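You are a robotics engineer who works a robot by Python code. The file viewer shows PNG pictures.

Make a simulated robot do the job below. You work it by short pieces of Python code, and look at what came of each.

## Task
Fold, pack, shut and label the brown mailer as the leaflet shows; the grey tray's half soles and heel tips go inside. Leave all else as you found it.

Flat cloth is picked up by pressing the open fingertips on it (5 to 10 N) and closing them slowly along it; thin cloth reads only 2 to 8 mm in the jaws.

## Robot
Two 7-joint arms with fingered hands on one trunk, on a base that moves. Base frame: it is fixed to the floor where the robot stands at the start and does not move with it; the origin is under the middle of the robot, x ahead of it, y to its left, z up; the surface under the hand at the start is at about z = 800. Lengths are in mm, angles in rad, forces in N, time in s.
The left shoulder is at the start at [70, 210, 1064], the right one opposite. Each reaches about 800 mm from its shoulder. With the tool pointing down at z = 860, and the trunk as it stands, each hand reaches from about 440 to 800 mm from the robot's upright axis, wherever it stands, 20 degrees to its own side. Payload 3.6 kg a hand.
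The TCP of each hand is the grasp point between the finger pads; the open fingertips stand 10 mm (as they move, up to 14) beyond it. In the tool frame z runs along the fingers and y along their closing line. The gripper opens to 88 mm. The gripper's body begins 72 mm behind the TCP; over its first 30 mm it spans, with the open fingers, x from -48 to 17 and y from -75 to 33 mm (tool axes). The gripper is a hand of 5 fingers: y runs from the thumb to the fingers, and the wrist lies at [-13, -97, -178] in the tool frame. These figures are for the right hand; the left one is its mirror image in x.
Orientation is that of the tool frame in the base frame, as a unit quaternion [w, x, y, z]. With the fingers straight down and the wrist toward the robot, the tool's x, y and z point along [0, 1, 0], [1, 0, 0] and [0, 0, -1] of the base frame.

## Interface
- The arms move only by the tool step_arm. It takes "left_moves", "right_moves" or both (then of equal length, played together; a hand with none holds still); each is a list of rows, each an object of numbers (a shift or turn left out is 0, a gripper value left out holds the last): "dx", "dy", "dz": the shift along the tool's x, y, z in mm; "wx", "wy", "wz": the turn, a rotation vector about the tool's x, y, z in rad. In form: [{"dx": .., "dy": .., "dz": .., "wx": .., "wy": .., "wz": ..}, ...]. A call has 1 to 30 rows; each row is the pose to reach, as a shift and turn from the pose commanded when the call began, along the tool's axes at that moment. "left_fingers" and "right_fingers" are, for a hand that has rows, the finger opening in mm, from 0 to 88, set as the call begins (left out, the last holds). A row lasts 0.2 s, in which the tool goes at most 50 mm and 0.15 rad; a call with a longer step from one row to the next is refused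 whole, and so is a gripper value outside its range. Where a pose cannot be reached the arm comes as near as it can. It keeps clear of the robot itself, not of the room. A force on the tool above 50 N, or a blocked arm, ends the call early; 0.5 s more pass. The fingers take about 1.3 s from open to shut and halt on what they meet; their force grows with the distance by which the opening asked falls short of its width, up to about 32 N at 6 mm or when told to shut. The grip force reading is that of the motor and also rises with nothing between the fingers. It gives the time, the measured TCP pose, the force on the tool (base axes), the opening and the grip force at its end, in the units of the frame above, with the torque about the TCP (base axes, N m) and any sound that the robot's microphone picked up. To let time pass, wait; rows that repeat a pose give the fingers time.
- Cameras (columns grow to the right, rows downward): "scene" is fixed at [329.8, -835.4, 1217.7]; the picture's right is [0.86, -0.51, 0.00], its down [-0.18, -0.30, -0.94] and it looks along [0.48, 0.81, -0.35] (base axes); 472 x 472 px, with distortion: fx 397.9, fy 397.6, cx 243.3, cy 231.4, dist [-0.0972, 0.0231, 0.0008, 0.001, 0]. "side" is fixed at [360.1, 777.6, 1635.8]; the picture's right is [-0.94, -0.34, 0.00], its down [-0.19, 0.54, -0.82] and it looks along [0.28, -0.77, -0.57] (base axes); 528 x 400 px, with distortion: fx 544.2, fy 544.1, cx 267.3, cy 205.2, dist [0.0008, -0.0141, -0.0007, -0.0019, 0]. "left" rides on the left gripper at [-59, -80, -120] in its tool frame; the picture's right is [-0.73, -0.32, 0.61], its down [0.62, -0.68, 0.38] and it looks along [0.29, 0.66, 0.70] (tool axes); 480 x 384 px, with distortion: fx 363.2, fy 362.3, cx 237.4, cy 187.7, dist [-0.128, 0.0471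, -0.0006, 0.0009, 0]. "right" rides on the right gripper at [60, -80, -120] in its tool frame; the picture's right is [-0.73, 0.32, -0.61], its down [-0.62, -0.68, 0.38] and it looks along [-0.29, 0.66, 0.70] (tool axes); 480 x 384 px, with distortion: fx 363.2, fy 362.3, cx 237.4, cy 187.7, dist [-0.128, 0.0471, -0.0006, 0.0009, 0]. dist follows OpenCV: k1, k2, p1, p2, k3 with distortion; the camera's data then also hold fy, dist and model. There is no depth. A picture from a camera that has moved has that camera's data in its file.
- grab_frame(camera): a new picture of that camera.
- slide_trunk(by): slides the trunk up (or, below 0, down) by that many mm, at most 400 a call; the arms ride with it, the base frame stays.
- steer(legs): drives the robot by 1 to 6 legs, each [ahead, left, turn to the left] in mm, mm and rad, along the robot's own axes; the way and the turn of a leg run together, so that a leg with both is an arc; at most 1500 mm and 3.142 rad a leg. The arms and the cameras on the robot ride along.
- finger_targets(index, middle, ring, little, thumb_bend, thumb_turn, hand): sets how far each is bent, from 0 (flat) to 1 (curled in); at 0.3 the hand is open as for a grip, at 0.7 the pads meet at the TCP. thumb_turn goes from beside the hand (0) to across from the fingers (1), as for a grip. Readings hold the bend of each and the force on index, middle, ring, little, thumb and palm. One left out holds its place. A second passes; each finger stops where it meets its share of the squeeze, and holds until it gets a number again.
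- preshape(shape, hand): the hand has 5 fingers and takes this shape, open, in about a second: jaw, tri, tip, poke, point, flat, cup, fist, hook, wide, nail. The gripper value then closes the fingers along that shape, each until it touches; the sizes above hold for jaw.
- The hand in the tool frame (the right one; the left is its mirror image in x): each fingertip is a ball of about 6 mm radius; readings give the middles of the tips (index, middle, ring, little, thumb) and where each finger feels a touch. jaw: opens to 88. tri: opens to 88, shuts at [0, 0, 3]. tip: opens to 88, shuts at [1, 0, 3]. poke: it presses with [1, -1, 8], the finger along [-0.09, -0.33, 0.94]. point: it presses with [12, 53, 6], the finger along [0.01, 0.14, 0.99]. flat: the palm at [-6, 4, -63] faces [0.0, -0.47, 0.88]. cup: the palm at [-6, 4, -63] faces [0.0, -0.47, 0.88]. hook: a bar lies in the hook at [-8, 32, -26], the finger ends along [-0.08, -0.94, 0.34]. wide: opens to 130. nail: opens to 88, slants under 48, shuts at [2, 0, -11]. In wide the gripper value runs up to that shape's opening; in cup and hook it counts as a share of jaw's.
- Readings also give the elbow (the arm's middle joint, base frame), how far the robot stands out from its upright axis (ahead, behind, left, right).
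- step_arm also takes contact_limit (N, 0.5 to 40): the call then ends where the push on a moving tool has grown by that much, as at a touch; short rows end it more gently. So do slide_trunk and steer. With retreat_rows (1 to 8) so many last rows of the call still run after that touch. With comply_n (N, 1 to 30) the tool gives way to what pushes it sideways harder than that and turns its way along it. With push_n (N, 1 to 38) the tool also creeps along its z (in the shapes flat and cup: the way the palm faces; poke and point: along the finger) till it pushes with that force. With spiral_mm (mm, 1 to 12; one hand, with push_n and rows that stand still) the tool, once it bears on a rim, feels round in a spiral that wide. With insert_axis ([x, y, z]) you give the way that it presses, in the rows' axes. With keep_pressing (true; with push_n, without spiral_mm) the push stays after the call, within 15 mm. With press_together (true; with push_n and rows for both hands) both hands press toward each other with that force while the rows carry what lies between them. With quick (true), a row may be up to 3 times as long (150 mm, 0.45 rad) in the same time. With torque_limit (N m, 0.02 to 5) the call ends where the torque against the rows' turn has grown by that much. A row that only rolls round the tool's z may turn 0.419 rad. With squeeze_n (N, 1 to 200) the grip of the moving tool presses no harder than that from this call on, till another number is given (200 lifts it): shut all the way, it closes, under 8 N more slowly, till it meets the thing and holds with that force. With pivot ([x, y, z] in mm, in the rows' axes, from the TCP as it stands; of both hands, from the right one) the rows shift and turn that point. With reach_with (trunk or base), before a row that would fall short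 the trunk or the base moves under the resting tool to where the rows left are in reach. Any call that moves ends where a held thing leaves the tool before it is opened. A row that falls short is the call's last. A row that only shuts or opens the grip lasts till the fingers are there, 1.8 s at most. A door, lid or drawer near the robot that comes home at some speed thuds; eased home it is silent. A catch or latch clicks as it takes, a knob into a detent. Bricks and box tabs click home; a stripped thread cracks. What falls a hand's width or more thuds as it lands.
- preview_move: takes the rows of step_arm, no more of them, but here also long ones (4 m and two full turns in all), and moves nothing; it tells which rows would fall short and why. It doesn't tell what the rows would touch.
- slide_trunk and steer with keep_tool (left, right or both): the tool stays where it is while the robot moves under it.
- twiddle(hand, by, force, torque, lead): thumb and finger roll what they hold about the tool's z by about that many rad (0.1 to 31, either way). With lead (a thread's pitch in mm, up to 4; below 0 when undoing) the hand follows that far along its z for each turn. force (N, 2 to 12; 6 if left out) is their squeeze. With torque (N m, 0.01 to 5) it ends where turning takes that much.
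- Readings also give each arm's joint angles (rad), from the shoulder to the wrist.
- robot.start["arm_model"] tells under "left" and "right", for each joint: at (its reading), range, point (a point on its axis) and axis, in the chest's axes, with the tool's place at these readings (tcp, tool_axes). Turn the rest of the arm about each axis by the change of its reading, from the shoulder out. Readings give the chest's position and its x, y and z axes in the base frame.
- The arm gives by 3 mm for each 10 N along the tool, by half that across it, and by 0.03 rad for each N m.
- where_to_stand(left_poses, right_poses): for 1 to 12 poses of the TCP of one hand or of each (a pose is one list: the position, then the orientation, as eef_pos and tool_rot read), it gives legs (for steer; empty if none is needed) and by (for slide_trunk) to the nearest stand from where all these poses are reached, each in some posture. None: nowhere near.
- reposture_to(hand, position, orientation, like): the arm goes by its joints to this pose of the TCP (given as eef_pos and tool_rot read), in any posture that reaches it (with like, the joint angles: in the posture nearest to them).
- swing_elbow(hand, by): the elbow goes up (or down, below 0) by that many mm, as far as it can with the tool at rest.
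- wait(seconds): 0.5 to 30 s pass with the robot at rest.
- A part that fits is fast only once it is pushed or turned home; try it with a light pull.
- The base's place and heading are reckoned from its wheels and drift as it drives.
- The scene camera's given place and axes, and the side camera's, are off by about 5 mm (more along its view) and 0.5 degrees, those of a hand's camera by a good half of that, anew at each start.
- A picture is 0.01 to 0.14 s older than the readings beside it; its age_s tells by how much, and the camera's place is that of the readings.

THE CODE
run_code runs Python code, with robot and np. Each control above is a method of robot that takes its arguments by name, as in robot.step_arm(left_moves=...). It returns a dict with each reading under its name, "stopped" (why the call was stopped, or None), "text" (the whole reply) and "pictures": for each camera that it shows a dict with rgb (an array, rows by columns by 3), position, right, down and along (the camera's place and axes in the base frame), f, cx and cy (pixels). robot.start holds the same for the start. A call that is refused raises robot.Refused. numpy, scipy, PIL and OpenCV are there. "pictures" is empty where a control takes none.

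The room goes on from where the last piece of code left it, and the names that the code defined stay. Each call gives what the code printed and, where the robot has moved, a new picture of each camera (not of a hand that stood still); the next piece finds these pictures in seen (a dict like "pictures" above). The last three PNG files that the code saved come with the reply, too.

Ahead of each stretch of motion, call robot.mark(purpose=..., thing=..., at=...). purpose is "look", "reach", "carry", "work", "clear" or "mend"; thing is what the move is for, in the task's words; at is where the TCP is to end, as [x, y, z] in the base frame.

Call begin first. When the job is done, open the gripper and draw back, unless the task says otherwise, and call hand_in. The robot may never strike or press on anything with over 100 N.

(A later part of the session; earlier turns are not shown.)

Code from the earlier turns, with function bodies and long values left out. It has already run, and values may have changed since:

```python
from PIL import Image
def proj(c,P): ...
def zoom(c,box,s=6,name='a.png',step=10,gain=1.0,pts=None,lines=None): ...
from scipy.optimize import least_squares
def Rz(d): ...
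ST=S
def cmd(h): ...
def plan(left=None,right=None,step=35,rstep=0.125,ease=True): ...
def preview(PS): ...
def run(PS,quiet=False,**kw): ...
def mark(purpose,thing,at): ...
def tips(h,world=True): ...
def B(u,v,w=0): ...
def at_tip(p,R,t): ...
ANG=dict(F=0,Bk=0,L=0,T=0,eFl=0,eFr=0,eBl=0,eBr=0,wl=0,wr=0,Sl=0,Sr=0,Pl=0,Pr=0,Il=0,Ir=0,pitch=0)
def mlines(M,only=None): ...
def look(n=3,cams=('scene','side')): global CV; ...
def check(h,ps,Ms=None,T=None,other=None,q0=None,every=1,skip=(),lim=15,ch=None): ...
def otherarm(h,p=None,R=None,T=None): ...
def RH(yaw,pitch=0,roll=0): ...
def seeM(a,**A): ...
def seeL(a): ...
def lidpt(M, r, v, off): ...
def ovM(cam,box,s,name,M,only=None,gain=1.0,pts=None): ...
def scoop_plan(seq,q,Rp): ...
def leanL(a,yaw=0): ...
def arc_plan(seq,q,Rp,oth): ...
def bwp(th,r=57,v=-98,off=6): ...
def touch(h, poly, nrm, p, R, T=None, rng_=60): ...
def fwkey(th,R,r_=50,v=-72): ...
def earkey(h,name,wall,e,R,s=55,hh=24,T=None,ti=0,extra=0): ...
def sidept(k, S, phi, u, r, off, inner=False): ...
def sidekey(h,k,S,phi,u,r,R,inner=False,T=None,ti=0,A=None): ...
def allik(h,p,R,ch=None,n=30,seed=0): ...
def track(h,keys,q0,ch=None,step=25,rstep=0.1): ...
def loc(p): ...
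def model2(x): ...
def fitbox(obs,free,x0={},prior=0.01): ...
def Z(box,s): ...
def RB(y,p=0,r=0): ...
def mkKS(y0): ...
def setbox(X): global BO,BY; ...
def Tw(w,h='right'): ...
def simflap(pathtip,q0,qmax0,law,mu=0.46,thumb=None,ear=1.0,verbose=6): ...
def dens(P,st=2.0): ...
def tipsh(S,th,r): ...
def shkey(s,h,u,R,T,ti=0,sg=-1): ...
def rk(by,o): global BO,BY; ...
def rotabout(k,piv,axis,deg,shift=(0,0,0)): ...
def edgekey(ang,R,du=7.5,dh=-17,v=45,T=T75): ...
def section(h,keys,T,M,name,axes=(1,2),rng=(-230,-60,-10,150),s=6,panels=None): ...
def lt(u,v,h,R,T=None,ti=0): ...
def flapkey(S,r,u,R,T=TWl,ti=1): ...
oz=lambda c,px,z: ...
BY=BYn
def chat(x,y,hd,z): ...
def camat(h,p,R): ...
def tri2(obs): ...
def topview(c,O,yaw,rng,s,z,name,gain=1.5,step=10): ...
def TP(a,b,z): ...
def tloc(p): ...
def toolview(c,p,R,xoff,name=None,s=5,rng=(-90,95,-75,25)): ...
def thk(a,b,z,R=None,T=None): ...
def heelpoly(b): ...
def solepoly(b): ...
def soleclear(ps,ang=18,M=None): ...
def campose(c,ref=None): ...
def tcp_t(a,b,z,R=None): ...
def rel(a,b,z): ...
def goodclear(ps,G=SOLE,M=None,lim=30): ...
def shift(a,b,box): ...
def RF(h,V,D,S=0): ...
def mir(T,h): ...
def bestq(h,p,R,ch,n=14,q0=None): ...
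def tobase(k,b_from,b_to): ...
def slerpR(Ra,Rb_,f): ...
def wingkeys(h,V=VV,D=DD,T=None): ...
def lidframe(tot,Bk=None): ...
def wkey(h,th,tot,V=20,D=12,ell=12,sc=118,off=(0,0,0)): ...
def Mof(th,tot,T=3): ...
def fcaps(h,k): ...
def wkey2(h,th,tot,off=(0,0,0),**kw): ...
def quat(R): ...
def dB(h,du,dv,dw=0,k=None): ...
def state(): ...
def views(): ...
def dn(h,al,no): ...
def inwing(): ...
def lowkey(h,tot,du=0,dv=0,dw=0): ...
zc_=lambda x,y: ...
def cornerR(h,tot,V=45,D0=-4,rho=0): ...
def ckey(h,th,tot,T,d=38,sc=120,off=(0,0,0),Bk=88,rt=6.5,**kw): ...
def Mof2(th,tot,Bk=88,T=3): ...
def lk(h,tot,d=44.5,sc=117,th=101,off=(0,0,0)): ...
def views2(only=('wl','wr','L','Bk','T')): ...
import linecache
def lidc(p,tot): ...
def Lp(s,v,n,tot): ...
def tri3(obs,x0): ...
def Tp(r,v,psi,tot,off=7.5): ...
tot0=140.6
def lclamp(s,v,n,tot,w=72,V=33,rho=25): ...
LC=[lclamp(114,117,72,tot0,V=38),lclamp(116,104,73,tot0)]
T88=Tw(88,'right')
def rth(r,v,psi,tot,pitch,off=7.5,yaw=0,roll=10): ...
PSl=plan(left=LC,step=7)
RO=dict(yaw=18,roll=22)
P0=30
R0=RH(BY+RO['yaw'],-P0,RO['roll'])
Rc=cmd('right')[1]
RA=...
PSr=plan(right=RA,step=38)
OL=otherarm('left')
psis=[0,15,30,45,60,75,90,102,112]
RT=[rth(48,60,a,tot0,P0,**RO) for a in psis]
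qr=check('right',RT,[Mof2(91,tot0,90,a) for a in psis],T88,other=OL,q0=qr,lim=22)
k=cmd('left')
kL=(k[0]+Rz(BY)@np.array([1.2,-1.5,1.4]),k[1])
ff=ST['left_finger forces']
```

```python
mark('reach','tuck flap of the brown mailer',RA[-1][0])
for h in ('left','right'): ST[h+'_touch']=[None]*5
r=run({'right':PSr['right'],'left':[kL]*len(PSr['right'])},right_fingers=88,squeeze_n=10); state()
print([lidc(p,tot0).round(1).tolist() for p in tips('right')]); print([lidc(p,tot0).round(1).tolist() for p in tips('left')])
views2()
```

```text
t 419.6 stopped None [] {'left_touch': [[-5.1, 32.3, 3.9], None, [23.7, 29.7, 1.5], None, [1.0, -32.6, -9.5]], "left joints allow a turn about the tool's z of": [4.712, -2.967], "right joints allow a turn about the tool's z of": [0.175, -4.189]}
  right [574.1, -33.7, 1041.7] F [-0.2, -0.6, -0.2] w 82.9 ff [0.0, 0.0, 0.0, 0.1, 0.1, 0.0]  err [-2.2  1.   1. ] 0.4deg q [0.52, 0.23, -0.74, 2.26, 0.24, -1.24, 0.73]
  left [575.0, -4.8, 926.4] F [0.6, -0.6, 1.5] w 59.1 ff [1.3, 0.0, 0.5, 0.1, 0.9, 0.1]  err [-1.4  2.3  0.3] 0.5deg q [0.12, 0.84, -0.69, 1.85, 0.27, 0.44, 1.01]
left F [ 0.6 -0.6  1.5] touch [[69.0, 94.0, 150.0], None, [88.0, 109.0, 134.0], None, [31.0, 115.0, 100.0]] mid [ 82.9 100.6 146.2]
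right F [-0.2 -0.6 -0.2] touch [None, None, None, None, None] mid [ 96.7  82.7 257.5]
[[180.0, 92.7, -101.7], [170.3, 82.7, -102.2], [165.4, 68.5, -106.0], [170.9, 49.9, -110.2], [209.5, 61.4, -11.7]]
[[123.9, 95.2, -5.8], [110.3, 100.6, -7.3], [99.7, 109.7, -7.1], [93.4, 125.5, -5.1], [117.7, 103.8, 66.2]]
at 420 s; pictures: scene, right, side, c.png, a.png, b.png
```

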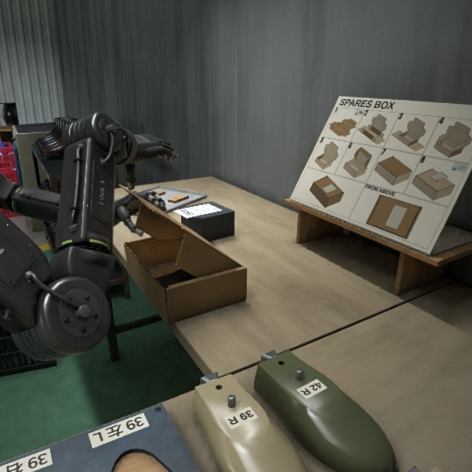

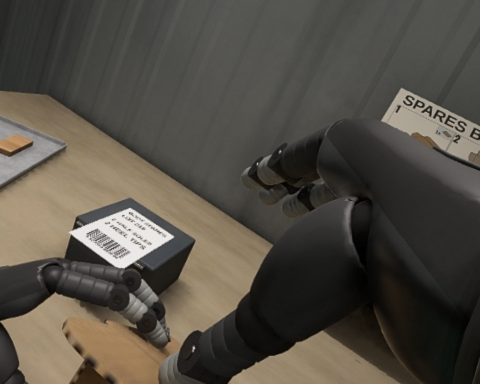

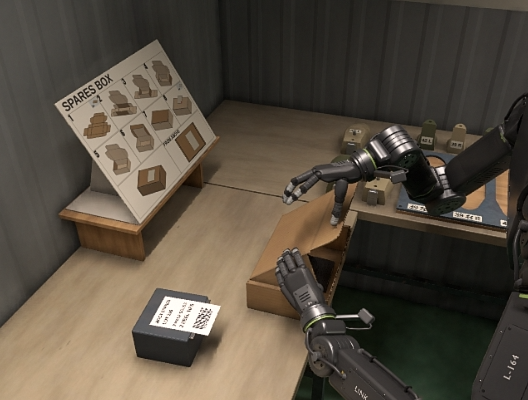

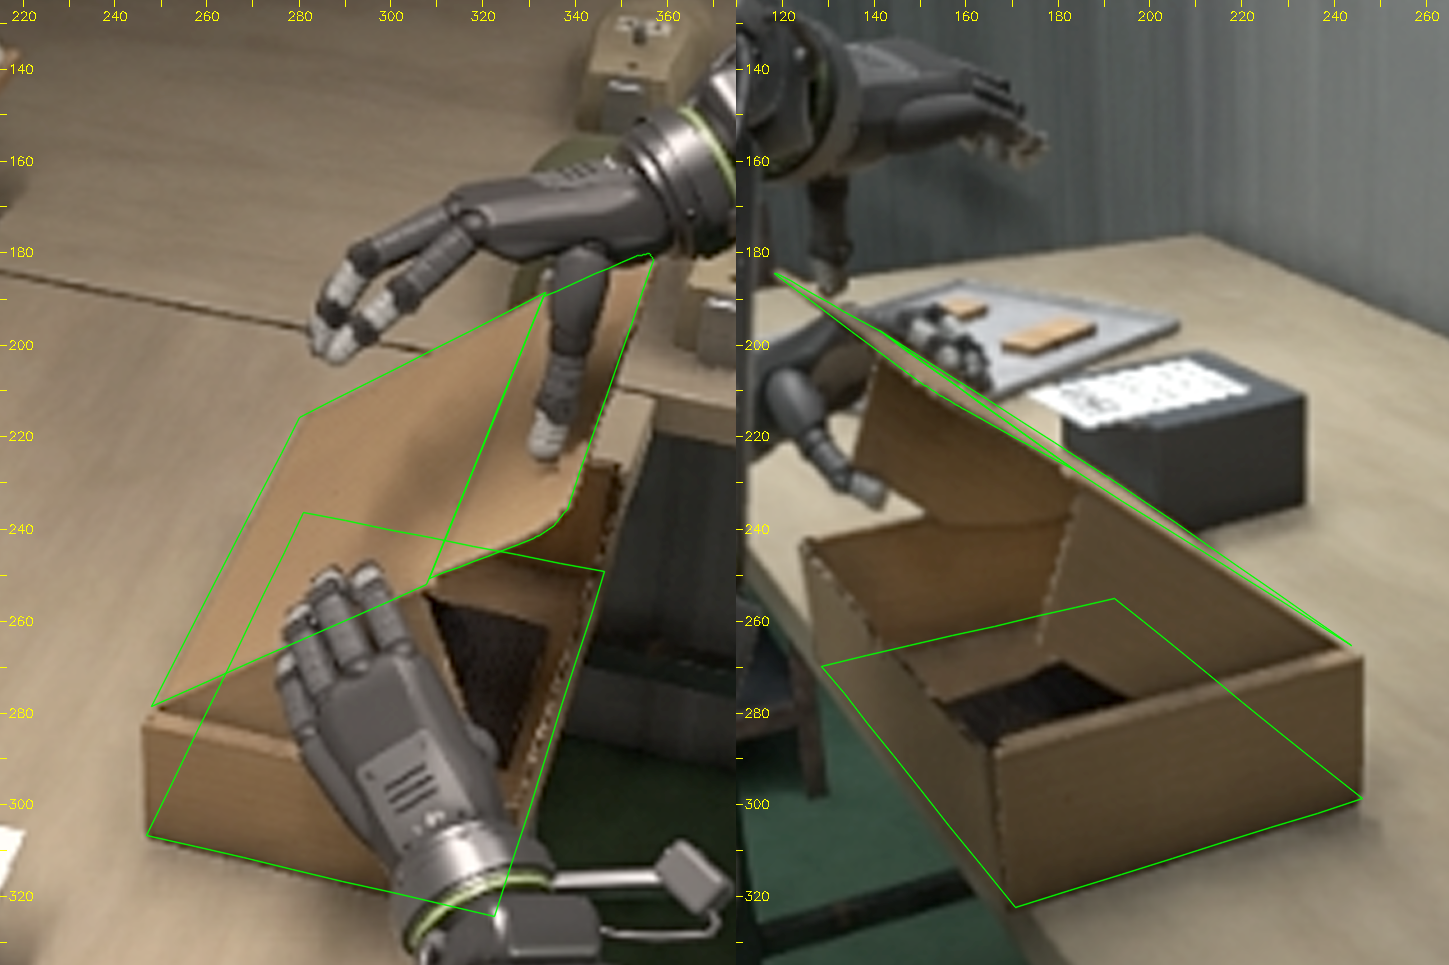

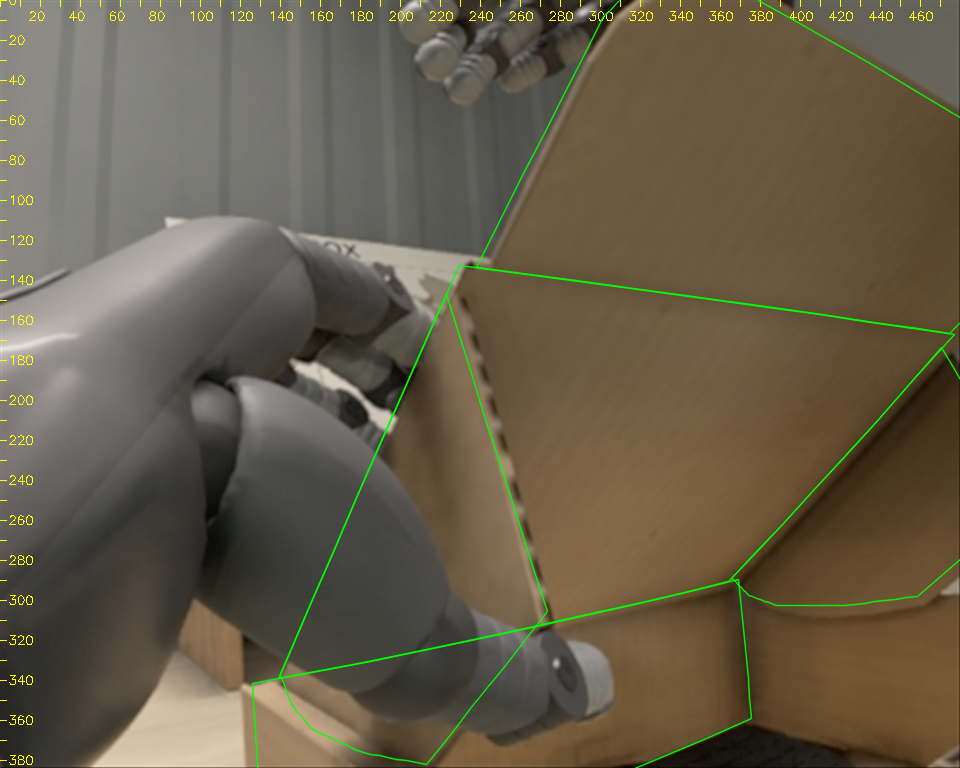

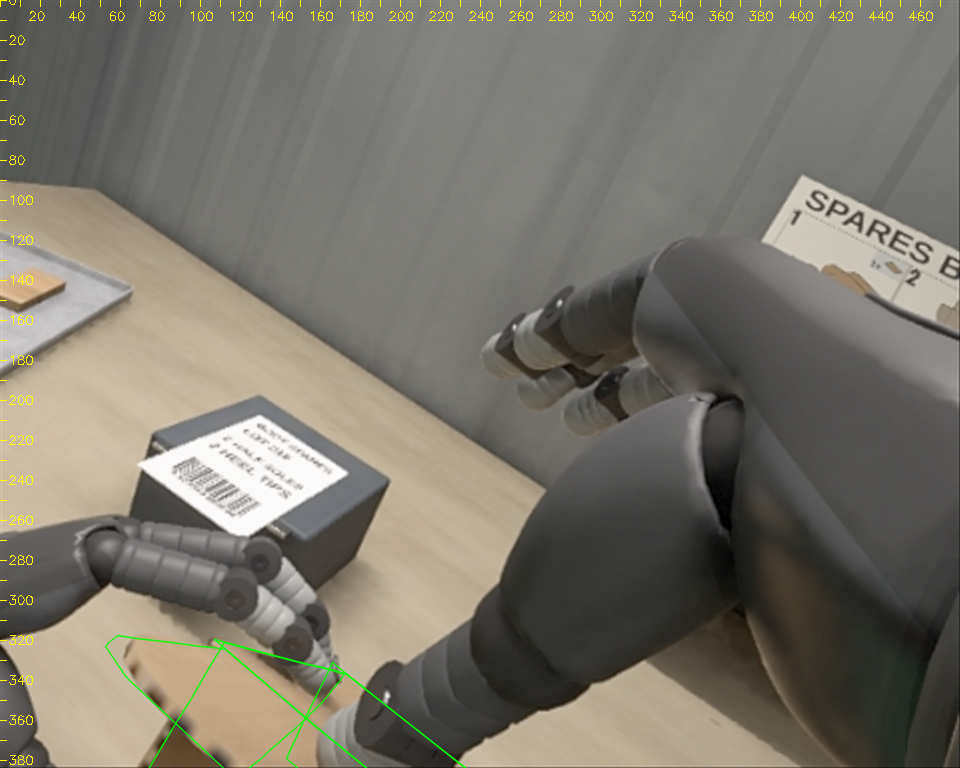

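```python
VW1=dict(CV)
T88=np.array(ST['right_fingertips'],float); print(T88.round(1).tolist())
ps=[rth(47,60,a,tot0,P0,off=6.5,**RO) for a in (-4,0,5,11,18,26,34,42,48,51)]
mark('work','tuck flap of the brown mailer',ps[-1][0])
for h in ('left','right'): ST[h+'_touch']=[None]*5
r=run({'right':ps,'left':[kL]*len(ps)},left_fingers=55,squeeze_n=8); state()
print([lidc(p,tot0).round(1).tolist() for p in tips('right')]); print([lidc(p,tot0).round(1).tolist() for p in tips('left')])
ANG['T']=50; views2()
```

```text
[[5.3, 49.0, 2.3], [-8.4, 49.8, 4.5], [-23.1, 51.0, -0.5], [-35.5, 48.1, -15.7], [0.6, -50.6, 1.0]]
t 422.2 stopped None [] {'left_touch': [[-4.8, 30.5, 4.3], [9.2, 28.8, 4.0], [23.6, 28.8, 1.2], None, [-0.1, -34.8, -10.3]], 'right_touch': [None, None, None, None, [-5.6, -59.1, 3.9]], "left joints allow a turn about the tool's z of": [4.712, -2.967], "right joints allow a turn about the tool's z of": [0.349, -5.934]}
  right [557.9, -35.0, 998.5] F [0.8, -0.6, 5.3] w 87.6 ff [0.1, 0.0, 0.0, 0.1, 5.8, 0.1]  err [-0.7  0.7  1.3] 0.2deg q [0.39, 0.27, -0.78, 2.27, 0.15, -1.14, 0.73]
  left [574.5, -6.7, 925.5] F [-1.8, -1.4, -0.3] w 57.3 ff [3.9, 0.4, 0.9, 0.0, 10.8, 0.1]  err [-1.9  0.4 -0.6] 0.3deg q [0.12, 0.83, -0.69, 1.84, 0.27, 0.45, 1.01]
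left F [-1.8 -1.3 -0.3] touch [[68.0, 93.0, 148.0], [77.0, 99.0, 139.0], [87.0, 108.0, 133.0], None, [28.0, 113.0, 98.0]] mid [ 81.2  98.6 144.7]
right F [ 0.8 -0.6  5.3] touch [None, None, None, None, [-11.0, 55.0, 161.0]] mid [ 80.7  81.8 214. ]
[[164.7, 91.8, -57.9], [155.1, 81.8, -58.3], [150.3, 67.5, -62.1], [155.8, 49.0, -66.3], [196.3, 59.3, 33.9]]
[[124.3, 93.5, -3.5], [110.7, 98.6, -5.1], [98.3, 108.3, -4.7], [93.3, 123.0, -2.6], [117.3, 101.9, 66.7]]
at 422 s; pictures: scene, right, side, c.png, a.png, b.png
```

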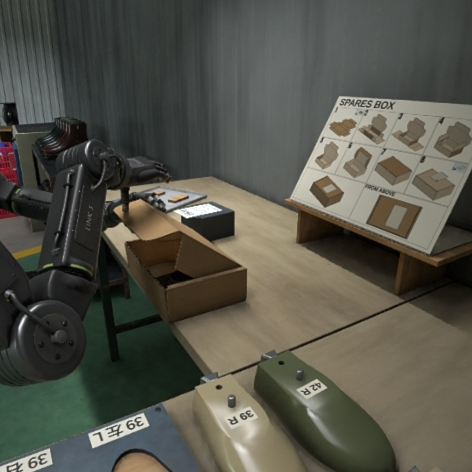

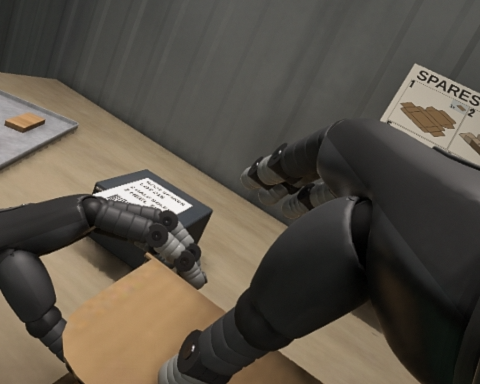

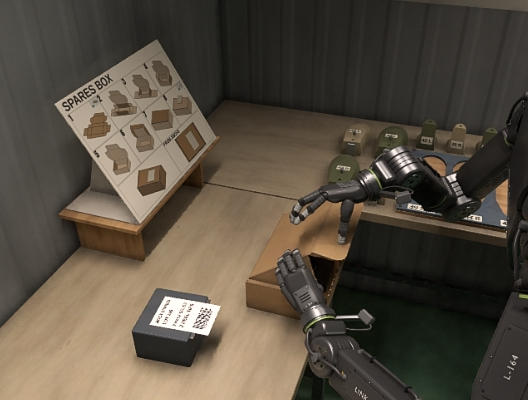

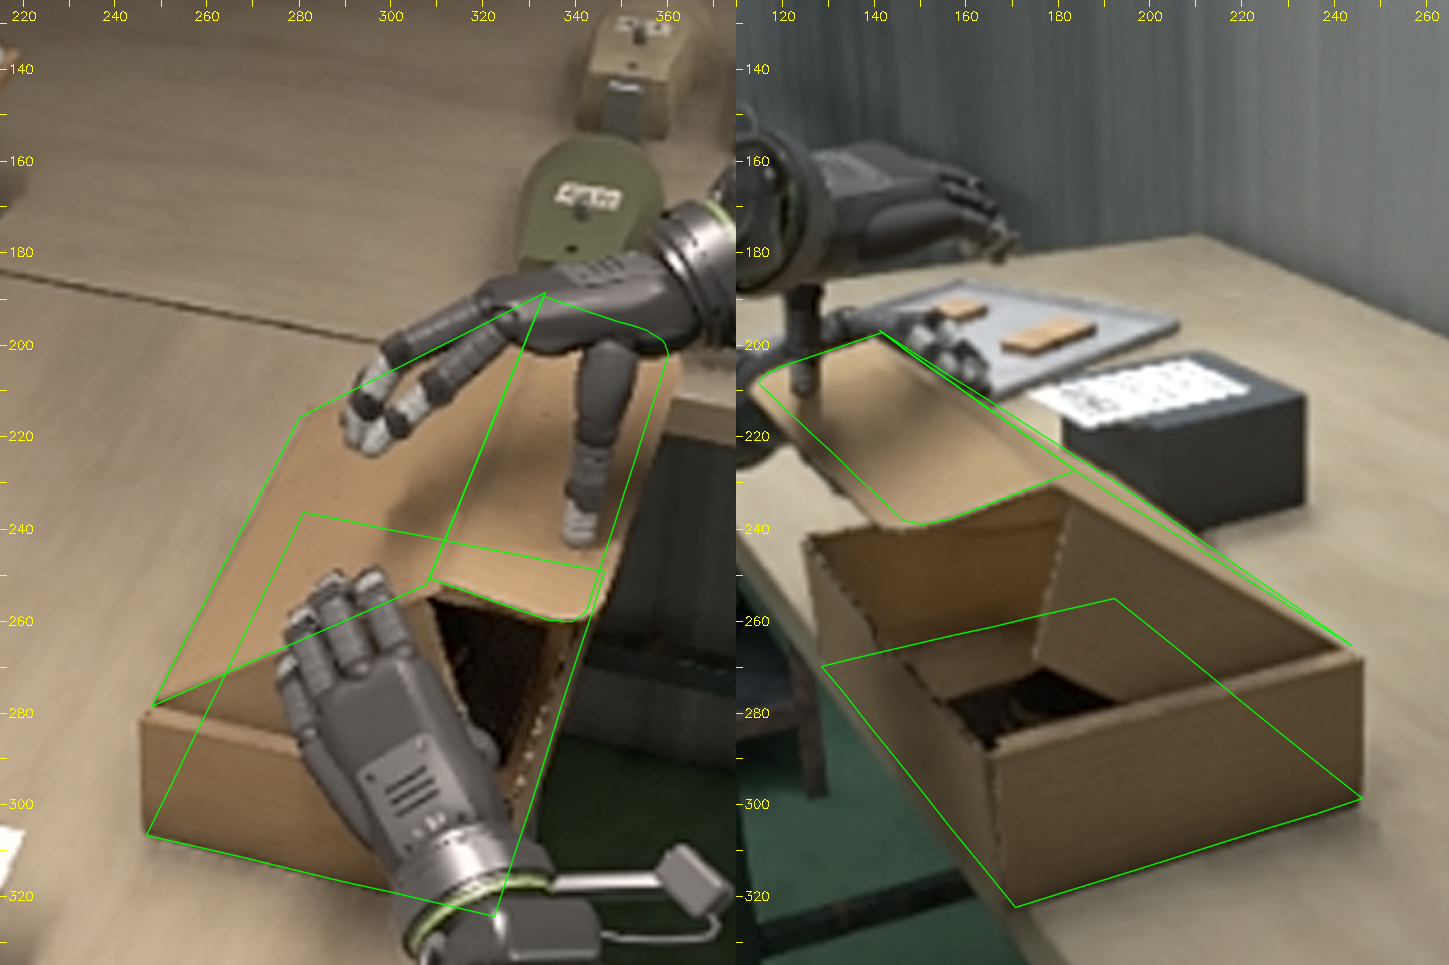

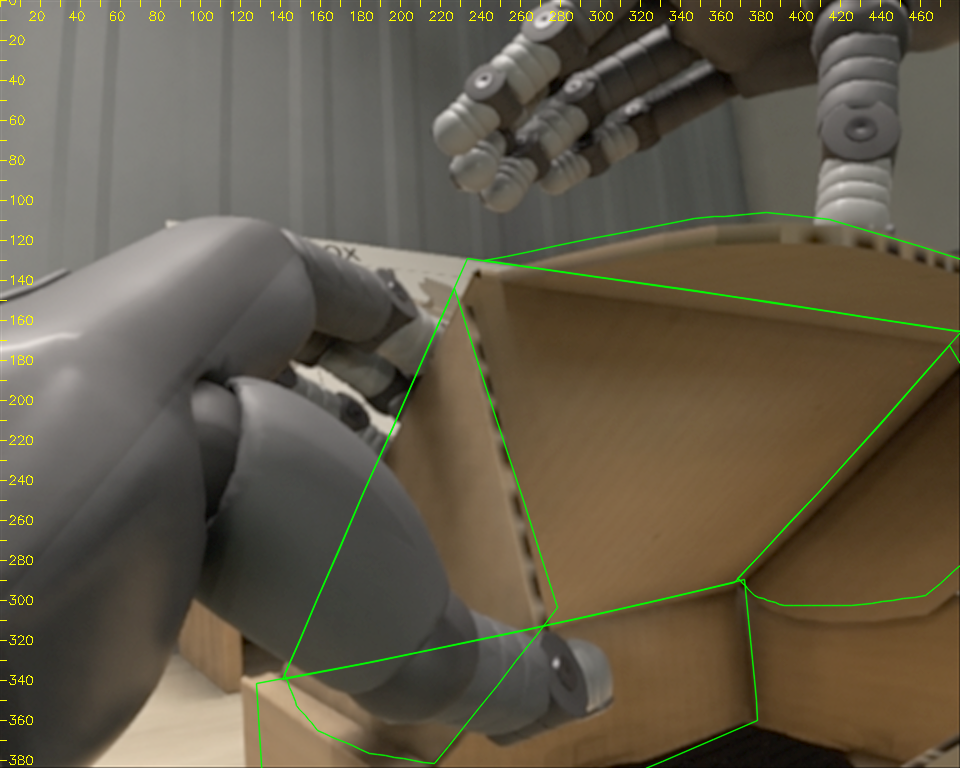

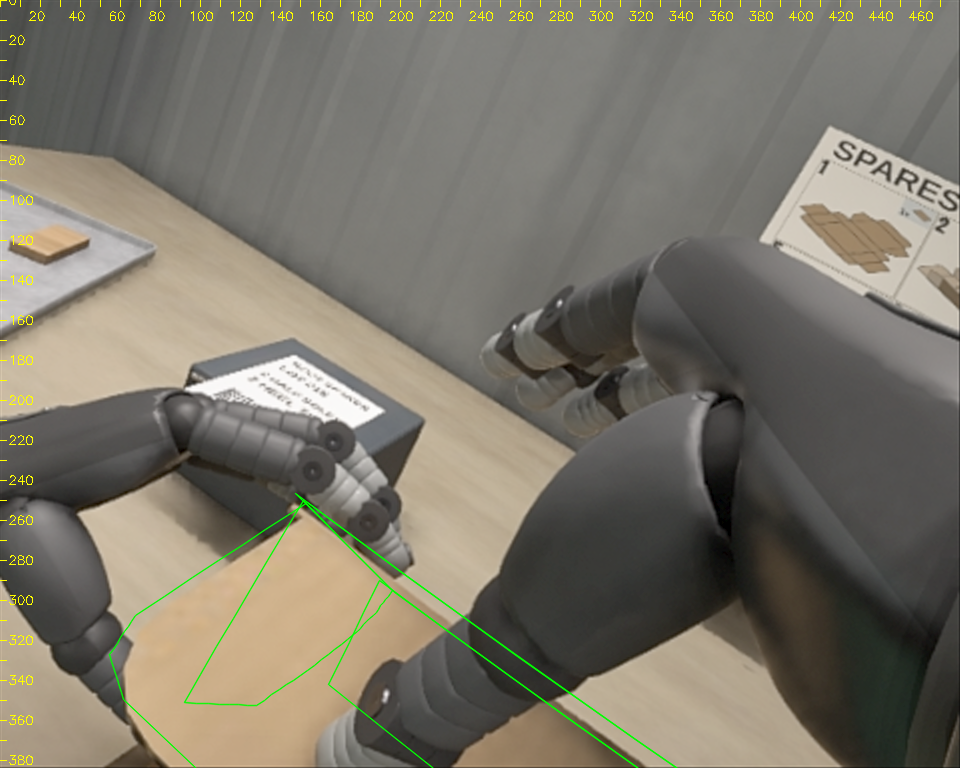

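```python
As=[55,62,70,78,86,94,101,107,111,113]
ps=[rth(48.5,np.interp(a,[51,113],[60,52]),a,np.interp(a,[51,100],[141.2,141]),np.interp(a,[51,113],[30,36]),off=7,**RO) for a in As]
check('right',ps,[Mof2(91,141,90,a) for a in As],T88,other=otherarm('left'),lim=12,every=3)
mark('work','tuck flap of the brown mailer',ps[-1][0])
for h in ('left','right'): ST[h+'_touch']=[None]*5
r=run({'right':ps}); state(); print(ST['left_finger forces'])
print([lidc(p,tot0).round(1).tolist() for p in tips('right')]); print([lidc(p,tot0).round(1).tolist() for p in tips('left')])
ANG['T']=110; ANG['L']=51; views2()
```

```text
0 [556. -36. 993.] ik 0/0 m0.24 j4 [(-0.3, 'T', 'f4_5')]
3 [562. -39. 976.] ik 0/0 m0.27 j4 [(-0.1, 'T', 'f4_5')]
6 [574. -42. 964.] ik 0/0 m0.33 j4 [(0.1, 'T', 'f4_5')]
9 [583. -44. 959.] ik 0/0 m0.36 j4 [(0.0, 'T', 'f4_5')]
t 424.8 stopped None [] {'left_touch': [[-4.8, 31.2, 3.5], [9.2, 30.0, 3.3], [23.0, 29.5, 0.8], None, [-0.2, -32.8, -10.0]], 'right_touch': [None, None, None, None, [-2.0, -46.0, 4.6]], "right joints allow a turn about the tool's z of": [0.698, -3.84]}
  right [581.0, -41.6, 959.5] F [-3.7, 2.5, 1.7] w 82.5 ff [0.1, 0.0, 0.0, 0.1, 4.2, 0.0]  err [-1.7  2.1  0.3] 0.7deg q [0.3, 0.33, -0.78, 2.16, 0.09, -0.83, 0.71]
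left F [ 2.9 -1.4  0.3] touch [[70.0, 94.0, 149.0], [80.0, 100.0, 141.0], [89.0, 108.0, 134.0], None, [31.0, 113.0, 100.0]] mid [ 83.3 100.1 144.5]
right F [-3.6  2.6  1.7] touch [None, None, None, None, [24.0, 55.0, 126.0]] mid [101.7  73.6 179.4]
[5.0, 1.4, 1.6, 0.0, 7.4, 0.0]
[[126.6, 83.4, -43.9], [116.9, 73.6, -44.9], [112.1, 59.3, -48.7], [117.5, 40.5, -51.9], [147.3, 56.6, 47.2]]
[[121.2, 93.2, -5.0], [108.9, 100.1, -6.3], [97.7, 108.3, -6.2], [91.6, 123.3, -4.0], [115.6, 102.4, 64.5]]
at 425 s; pictures: scene, right, side, c.png, a.png, b.png
```

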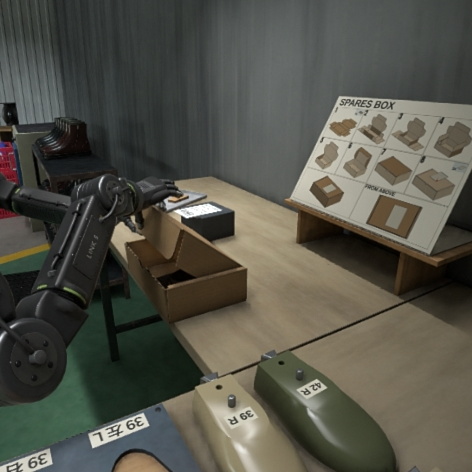

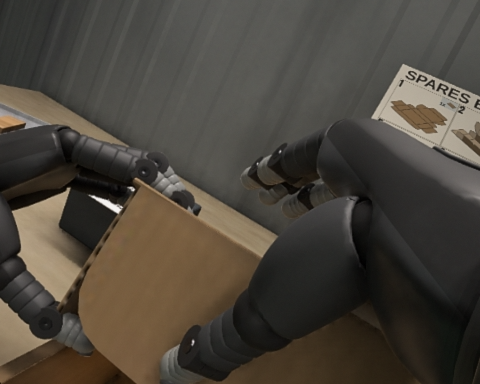

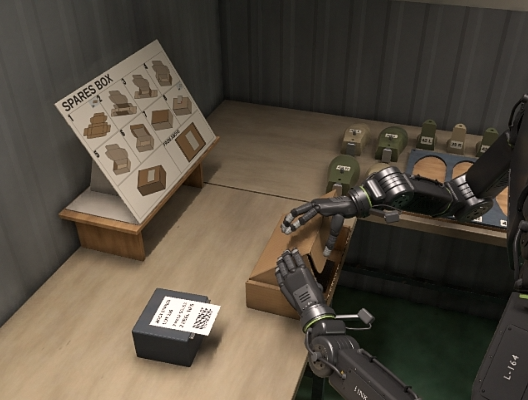

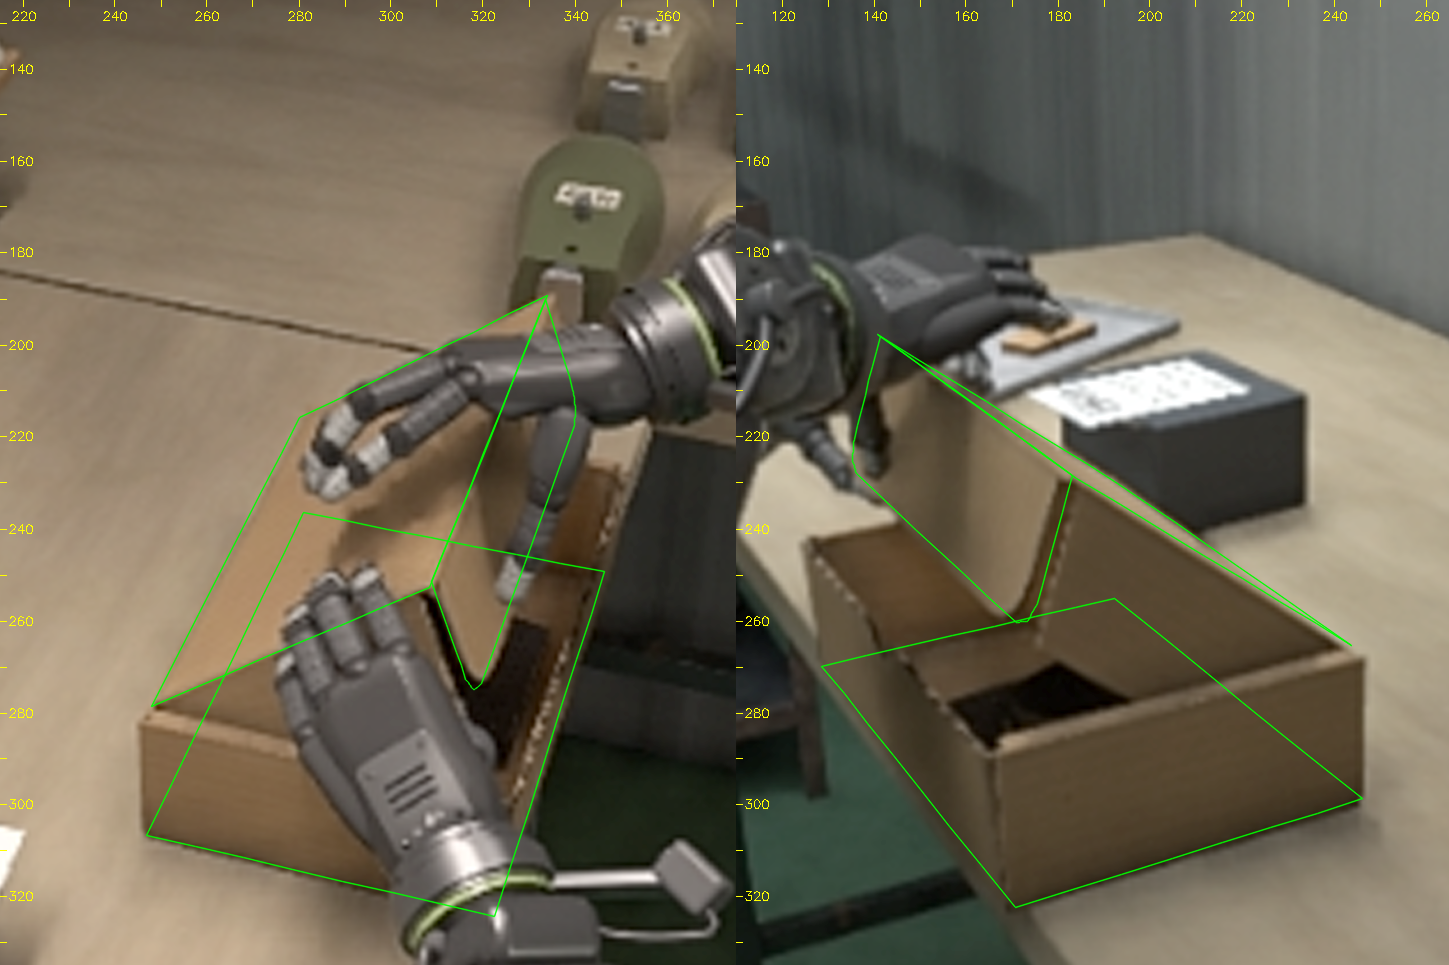

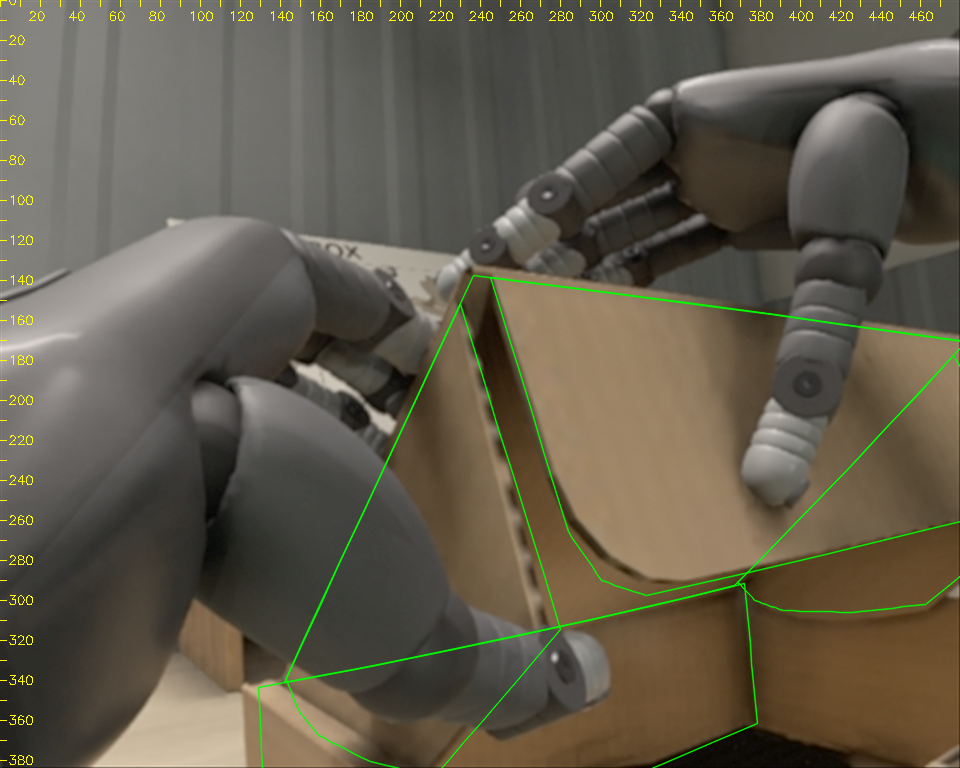

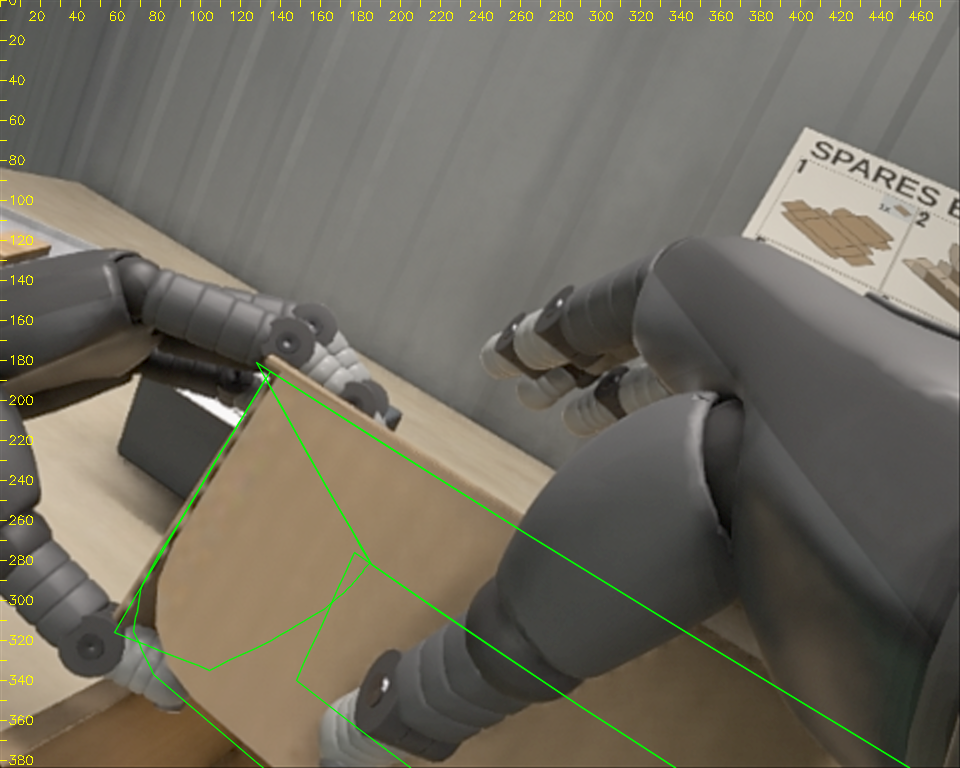

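```python
print({k:v for k,v in ST.items() if k.startswith('left') and 'joint' not in k})
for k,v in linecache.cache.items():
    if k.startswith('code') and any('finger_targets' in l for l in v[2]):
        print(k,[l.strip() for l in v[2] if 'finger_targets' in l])
a=zoom(CV['left'],(200,110,400,384),3.6,None,gain=1.6); b=zoom(CV['right'],(20,110,220,384),3.6,None,gain=1.6)
Image.fromarray(np.hstack([a,b])).save('a.png')
zoom(CV['scene'],(115,185,255,330),7,'b.png',gain=1.6)
```

```text
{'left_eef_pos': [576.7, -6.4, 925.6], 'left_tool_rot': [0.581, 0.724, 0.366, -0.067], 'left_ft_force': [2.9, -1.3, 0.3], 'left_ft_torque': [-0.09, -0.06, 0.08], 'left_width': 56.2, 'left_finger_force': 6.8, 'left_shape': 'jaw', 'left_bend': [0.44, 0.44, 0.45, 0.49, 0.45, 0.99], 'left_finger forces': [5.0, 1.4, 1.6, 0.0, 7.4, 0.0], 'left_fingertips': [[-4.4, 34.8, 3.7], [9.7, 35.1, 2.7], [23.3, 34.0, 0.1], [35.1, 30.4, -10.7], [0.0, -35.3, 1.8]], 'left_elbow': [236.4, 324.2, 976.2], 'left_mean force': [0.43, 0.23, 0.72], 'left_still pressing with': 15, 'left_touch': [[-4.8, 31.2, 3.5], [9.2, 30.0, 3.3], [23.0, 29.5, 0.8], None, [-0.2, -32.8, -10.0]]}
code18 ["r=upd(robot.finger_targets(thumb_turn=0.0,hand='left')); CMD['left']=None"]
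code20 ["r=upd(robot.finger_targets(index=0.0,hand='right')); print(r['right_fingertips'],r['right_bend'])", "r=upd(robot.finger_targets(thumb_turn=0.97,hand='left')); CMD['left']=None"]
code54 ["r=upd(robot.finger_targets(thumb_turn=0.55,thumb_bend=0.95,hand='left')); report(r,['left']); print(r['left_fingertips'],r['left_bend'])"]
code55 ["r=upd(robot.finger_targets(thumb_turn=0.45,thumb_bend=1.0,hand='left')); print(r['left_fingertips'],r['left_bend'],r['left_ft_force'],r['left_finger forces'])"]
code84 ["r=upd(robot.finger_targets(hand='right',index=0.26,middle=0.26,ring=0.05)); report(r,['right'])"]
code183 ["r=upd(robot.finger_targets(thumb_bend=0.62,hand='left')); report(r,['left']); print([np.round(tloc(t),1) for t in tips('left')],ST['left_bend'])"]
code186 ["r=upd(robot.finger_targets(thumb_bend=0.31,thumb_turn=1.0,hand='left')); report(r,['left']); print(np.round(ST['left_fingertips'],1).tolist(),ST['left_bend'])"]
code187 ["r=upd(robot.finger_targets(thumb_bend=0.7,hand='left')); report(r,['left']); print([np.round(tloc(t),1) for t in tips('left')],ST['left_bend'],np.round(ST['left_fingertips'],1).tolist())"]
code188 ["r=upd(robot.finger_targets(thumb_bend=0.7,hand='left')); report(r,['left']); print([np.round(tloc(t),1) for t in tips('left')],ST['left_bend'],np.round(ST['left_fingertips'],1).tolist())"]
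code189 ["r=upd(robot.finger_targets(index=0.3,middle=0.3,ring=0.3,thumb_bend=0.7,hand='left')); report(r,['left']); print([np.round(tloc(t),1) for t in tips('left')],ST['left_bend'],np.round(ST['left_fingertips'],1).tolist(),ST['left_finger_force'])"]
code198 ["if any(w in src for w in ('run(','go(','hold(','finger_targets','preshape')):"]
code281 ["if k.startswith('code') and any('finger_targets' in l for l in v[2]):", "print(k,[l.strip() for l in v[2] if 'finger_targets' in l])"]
at 425 s; pictures: a.png, b.png
```

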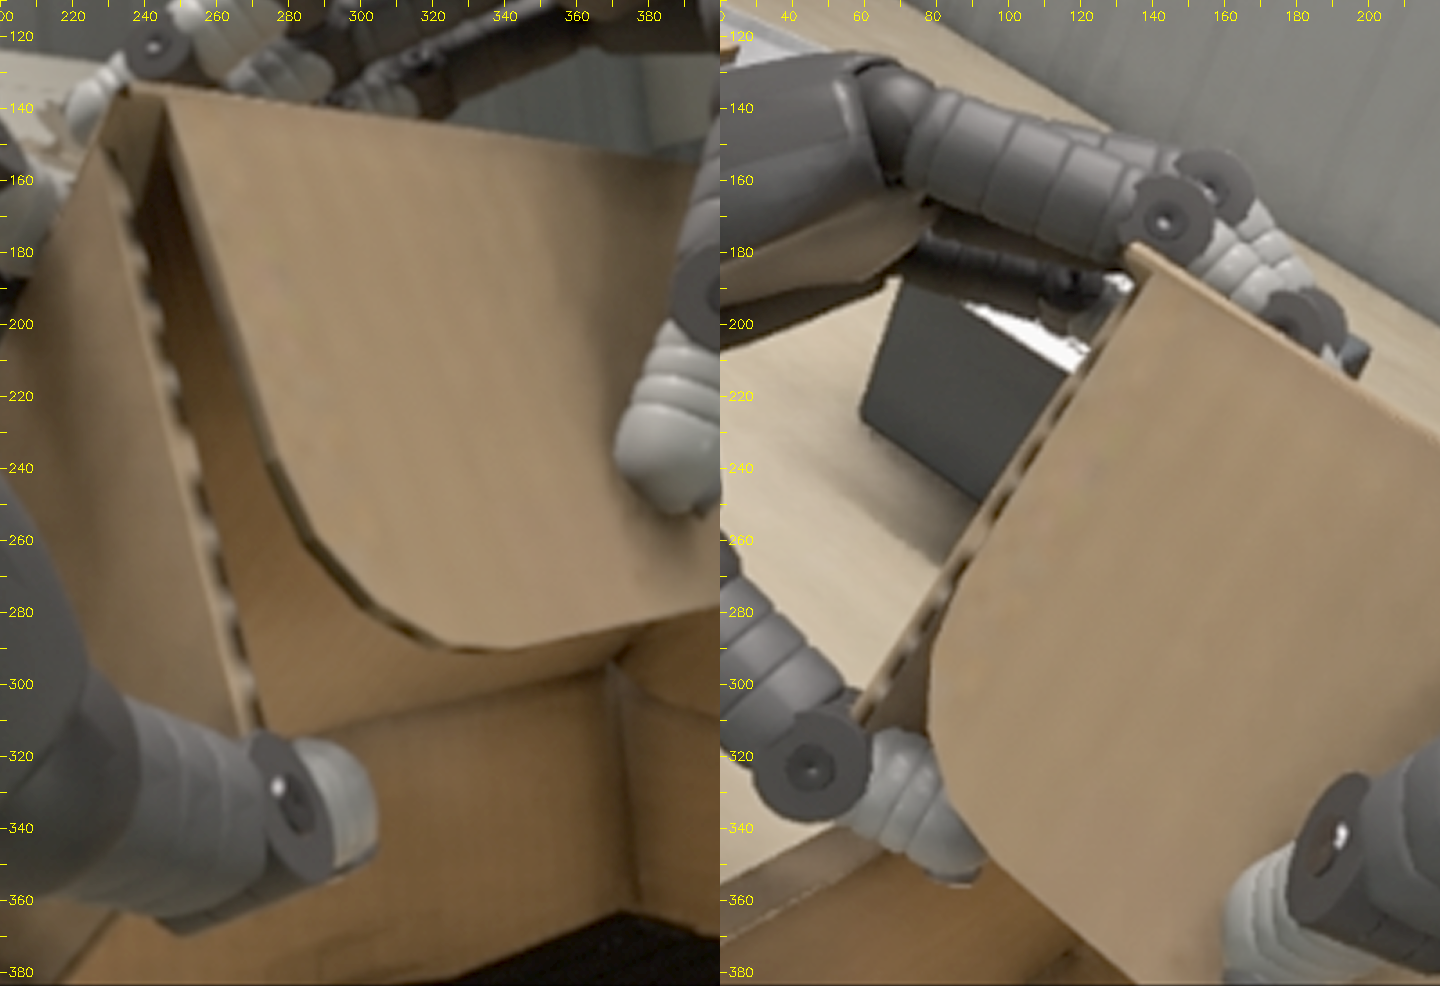

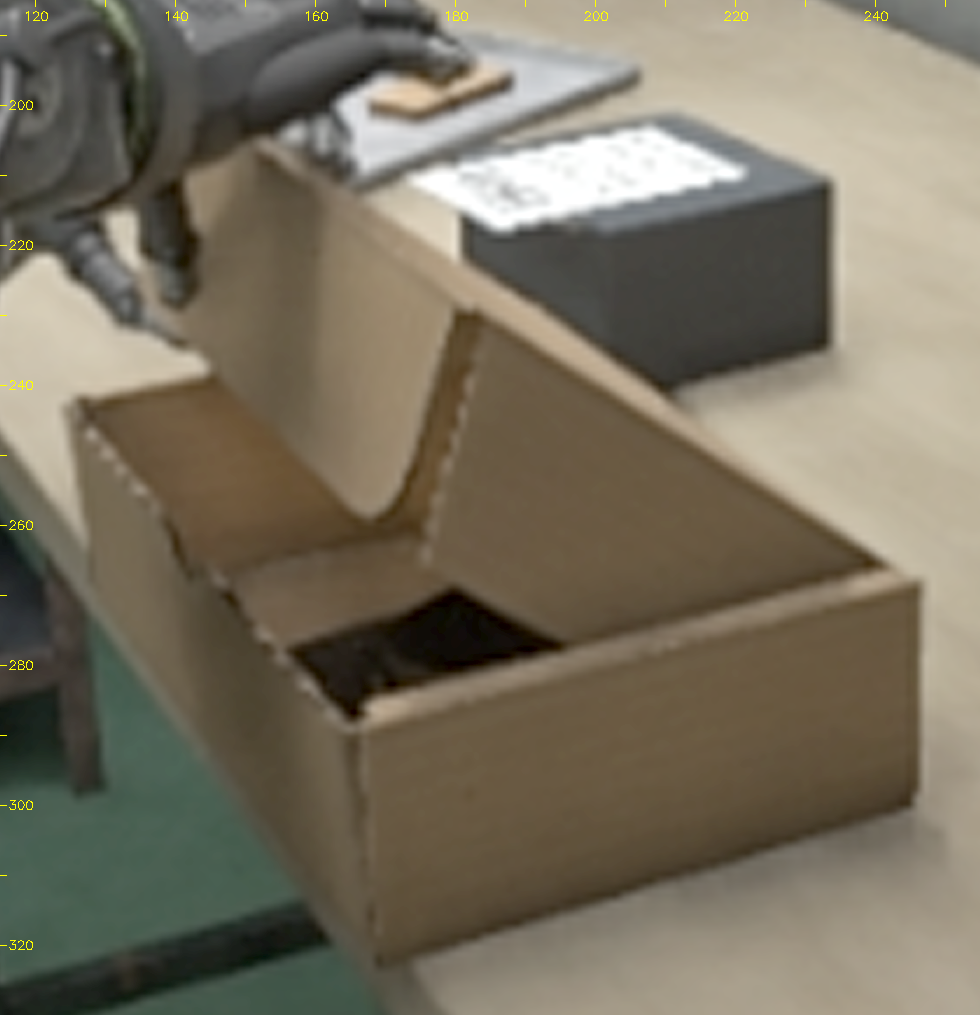

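```python
def linefit(obs,f,x0):
    # obs: (cam,px) points lying on 3D line through f(x) along box v
    def res(x):
        r=[]
        for cam,px in obs:
            a,b=proj(CV[cam],np.array([f(x,-60),f(x,100)])) if cam in('scene','side') else proj(CV[cam],np.array([f(x,40),f(x,100)]))
            d=(b-a)/np.linalg.norm(b-a); e=np.array(px)-a; r.append(d[0]*e[1]-d[1]*e[0])
        return np.array(r)
    s=least_squares(res,x0); return s.x.round(1),s.fun.round(1)
g=lambda x,v:B(x[0],v,x[1])
print('tuck edge',linefit([('left',(345,290)),('left',(398,279)),('right',(92,345)),('right',(135,384)),('scene',(146,238)),('scene',(163,257))],g,[20,110]))
print('tuck edge hands',linefit([('left',(345,290)),('left',(398,279)),('right',(92,345)),('right',(135,384))],g,[20,110]))
P,e=tri3([(CV['left'],np.array((245,137.5))),(CV['right'],np.array((139,185)))],B(50,100,170)); print(loc(P).round(1),lidc(P,141).round(1),e.round(1))
X=fitbox([('scene','F',1,(125.5,243)),('scene','F',2,(164.5,288.5)),('scene','F',3,(169,323)),('scene','Bk',3,(245.5,299.5)),('scene','Bk',2,(246.5,268)),('side','Bk',0,(246.5,306.5)),('side','Bk',1,(245.5,281.5)),('side','F',2,(350,227))],['x','y','yaw','F','Bk'],prior=0.05)
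zoom(CV['side'],(235,175,370,335),6,'a.png',gain=1.5,lines=mlines(model2(X),('F','Bk','Sl','Sr')))
```

```text
tuck edge (array([ 19.1, 109.8]), array([ 0.3, -0.5,  1.6, -0.7, -1. , -3.3]))
tuck edge hands (array([ 19.4, 109.7]), array([ 0.4, -0.5,  1.2, -1.1]))
[ 41.1 110.1 171.4] [158.6 110.1  -1.3] [ 0.1  0.2 -0.  -0.3]
{'x': 525.8, 'y': -109.1, 'yaw': 1.3, 'F': 87.8, 'Bk': 88.9}
[[-0.3, -0.8], [0.7, 0.0], [0.1, -1.1], [-0.4, -0.7], [-0.4, -0.9], [0.4, -1.4], [-0.0, -1.2], [0.6, -0.1]]
at 425 s; pictures: a.png
```

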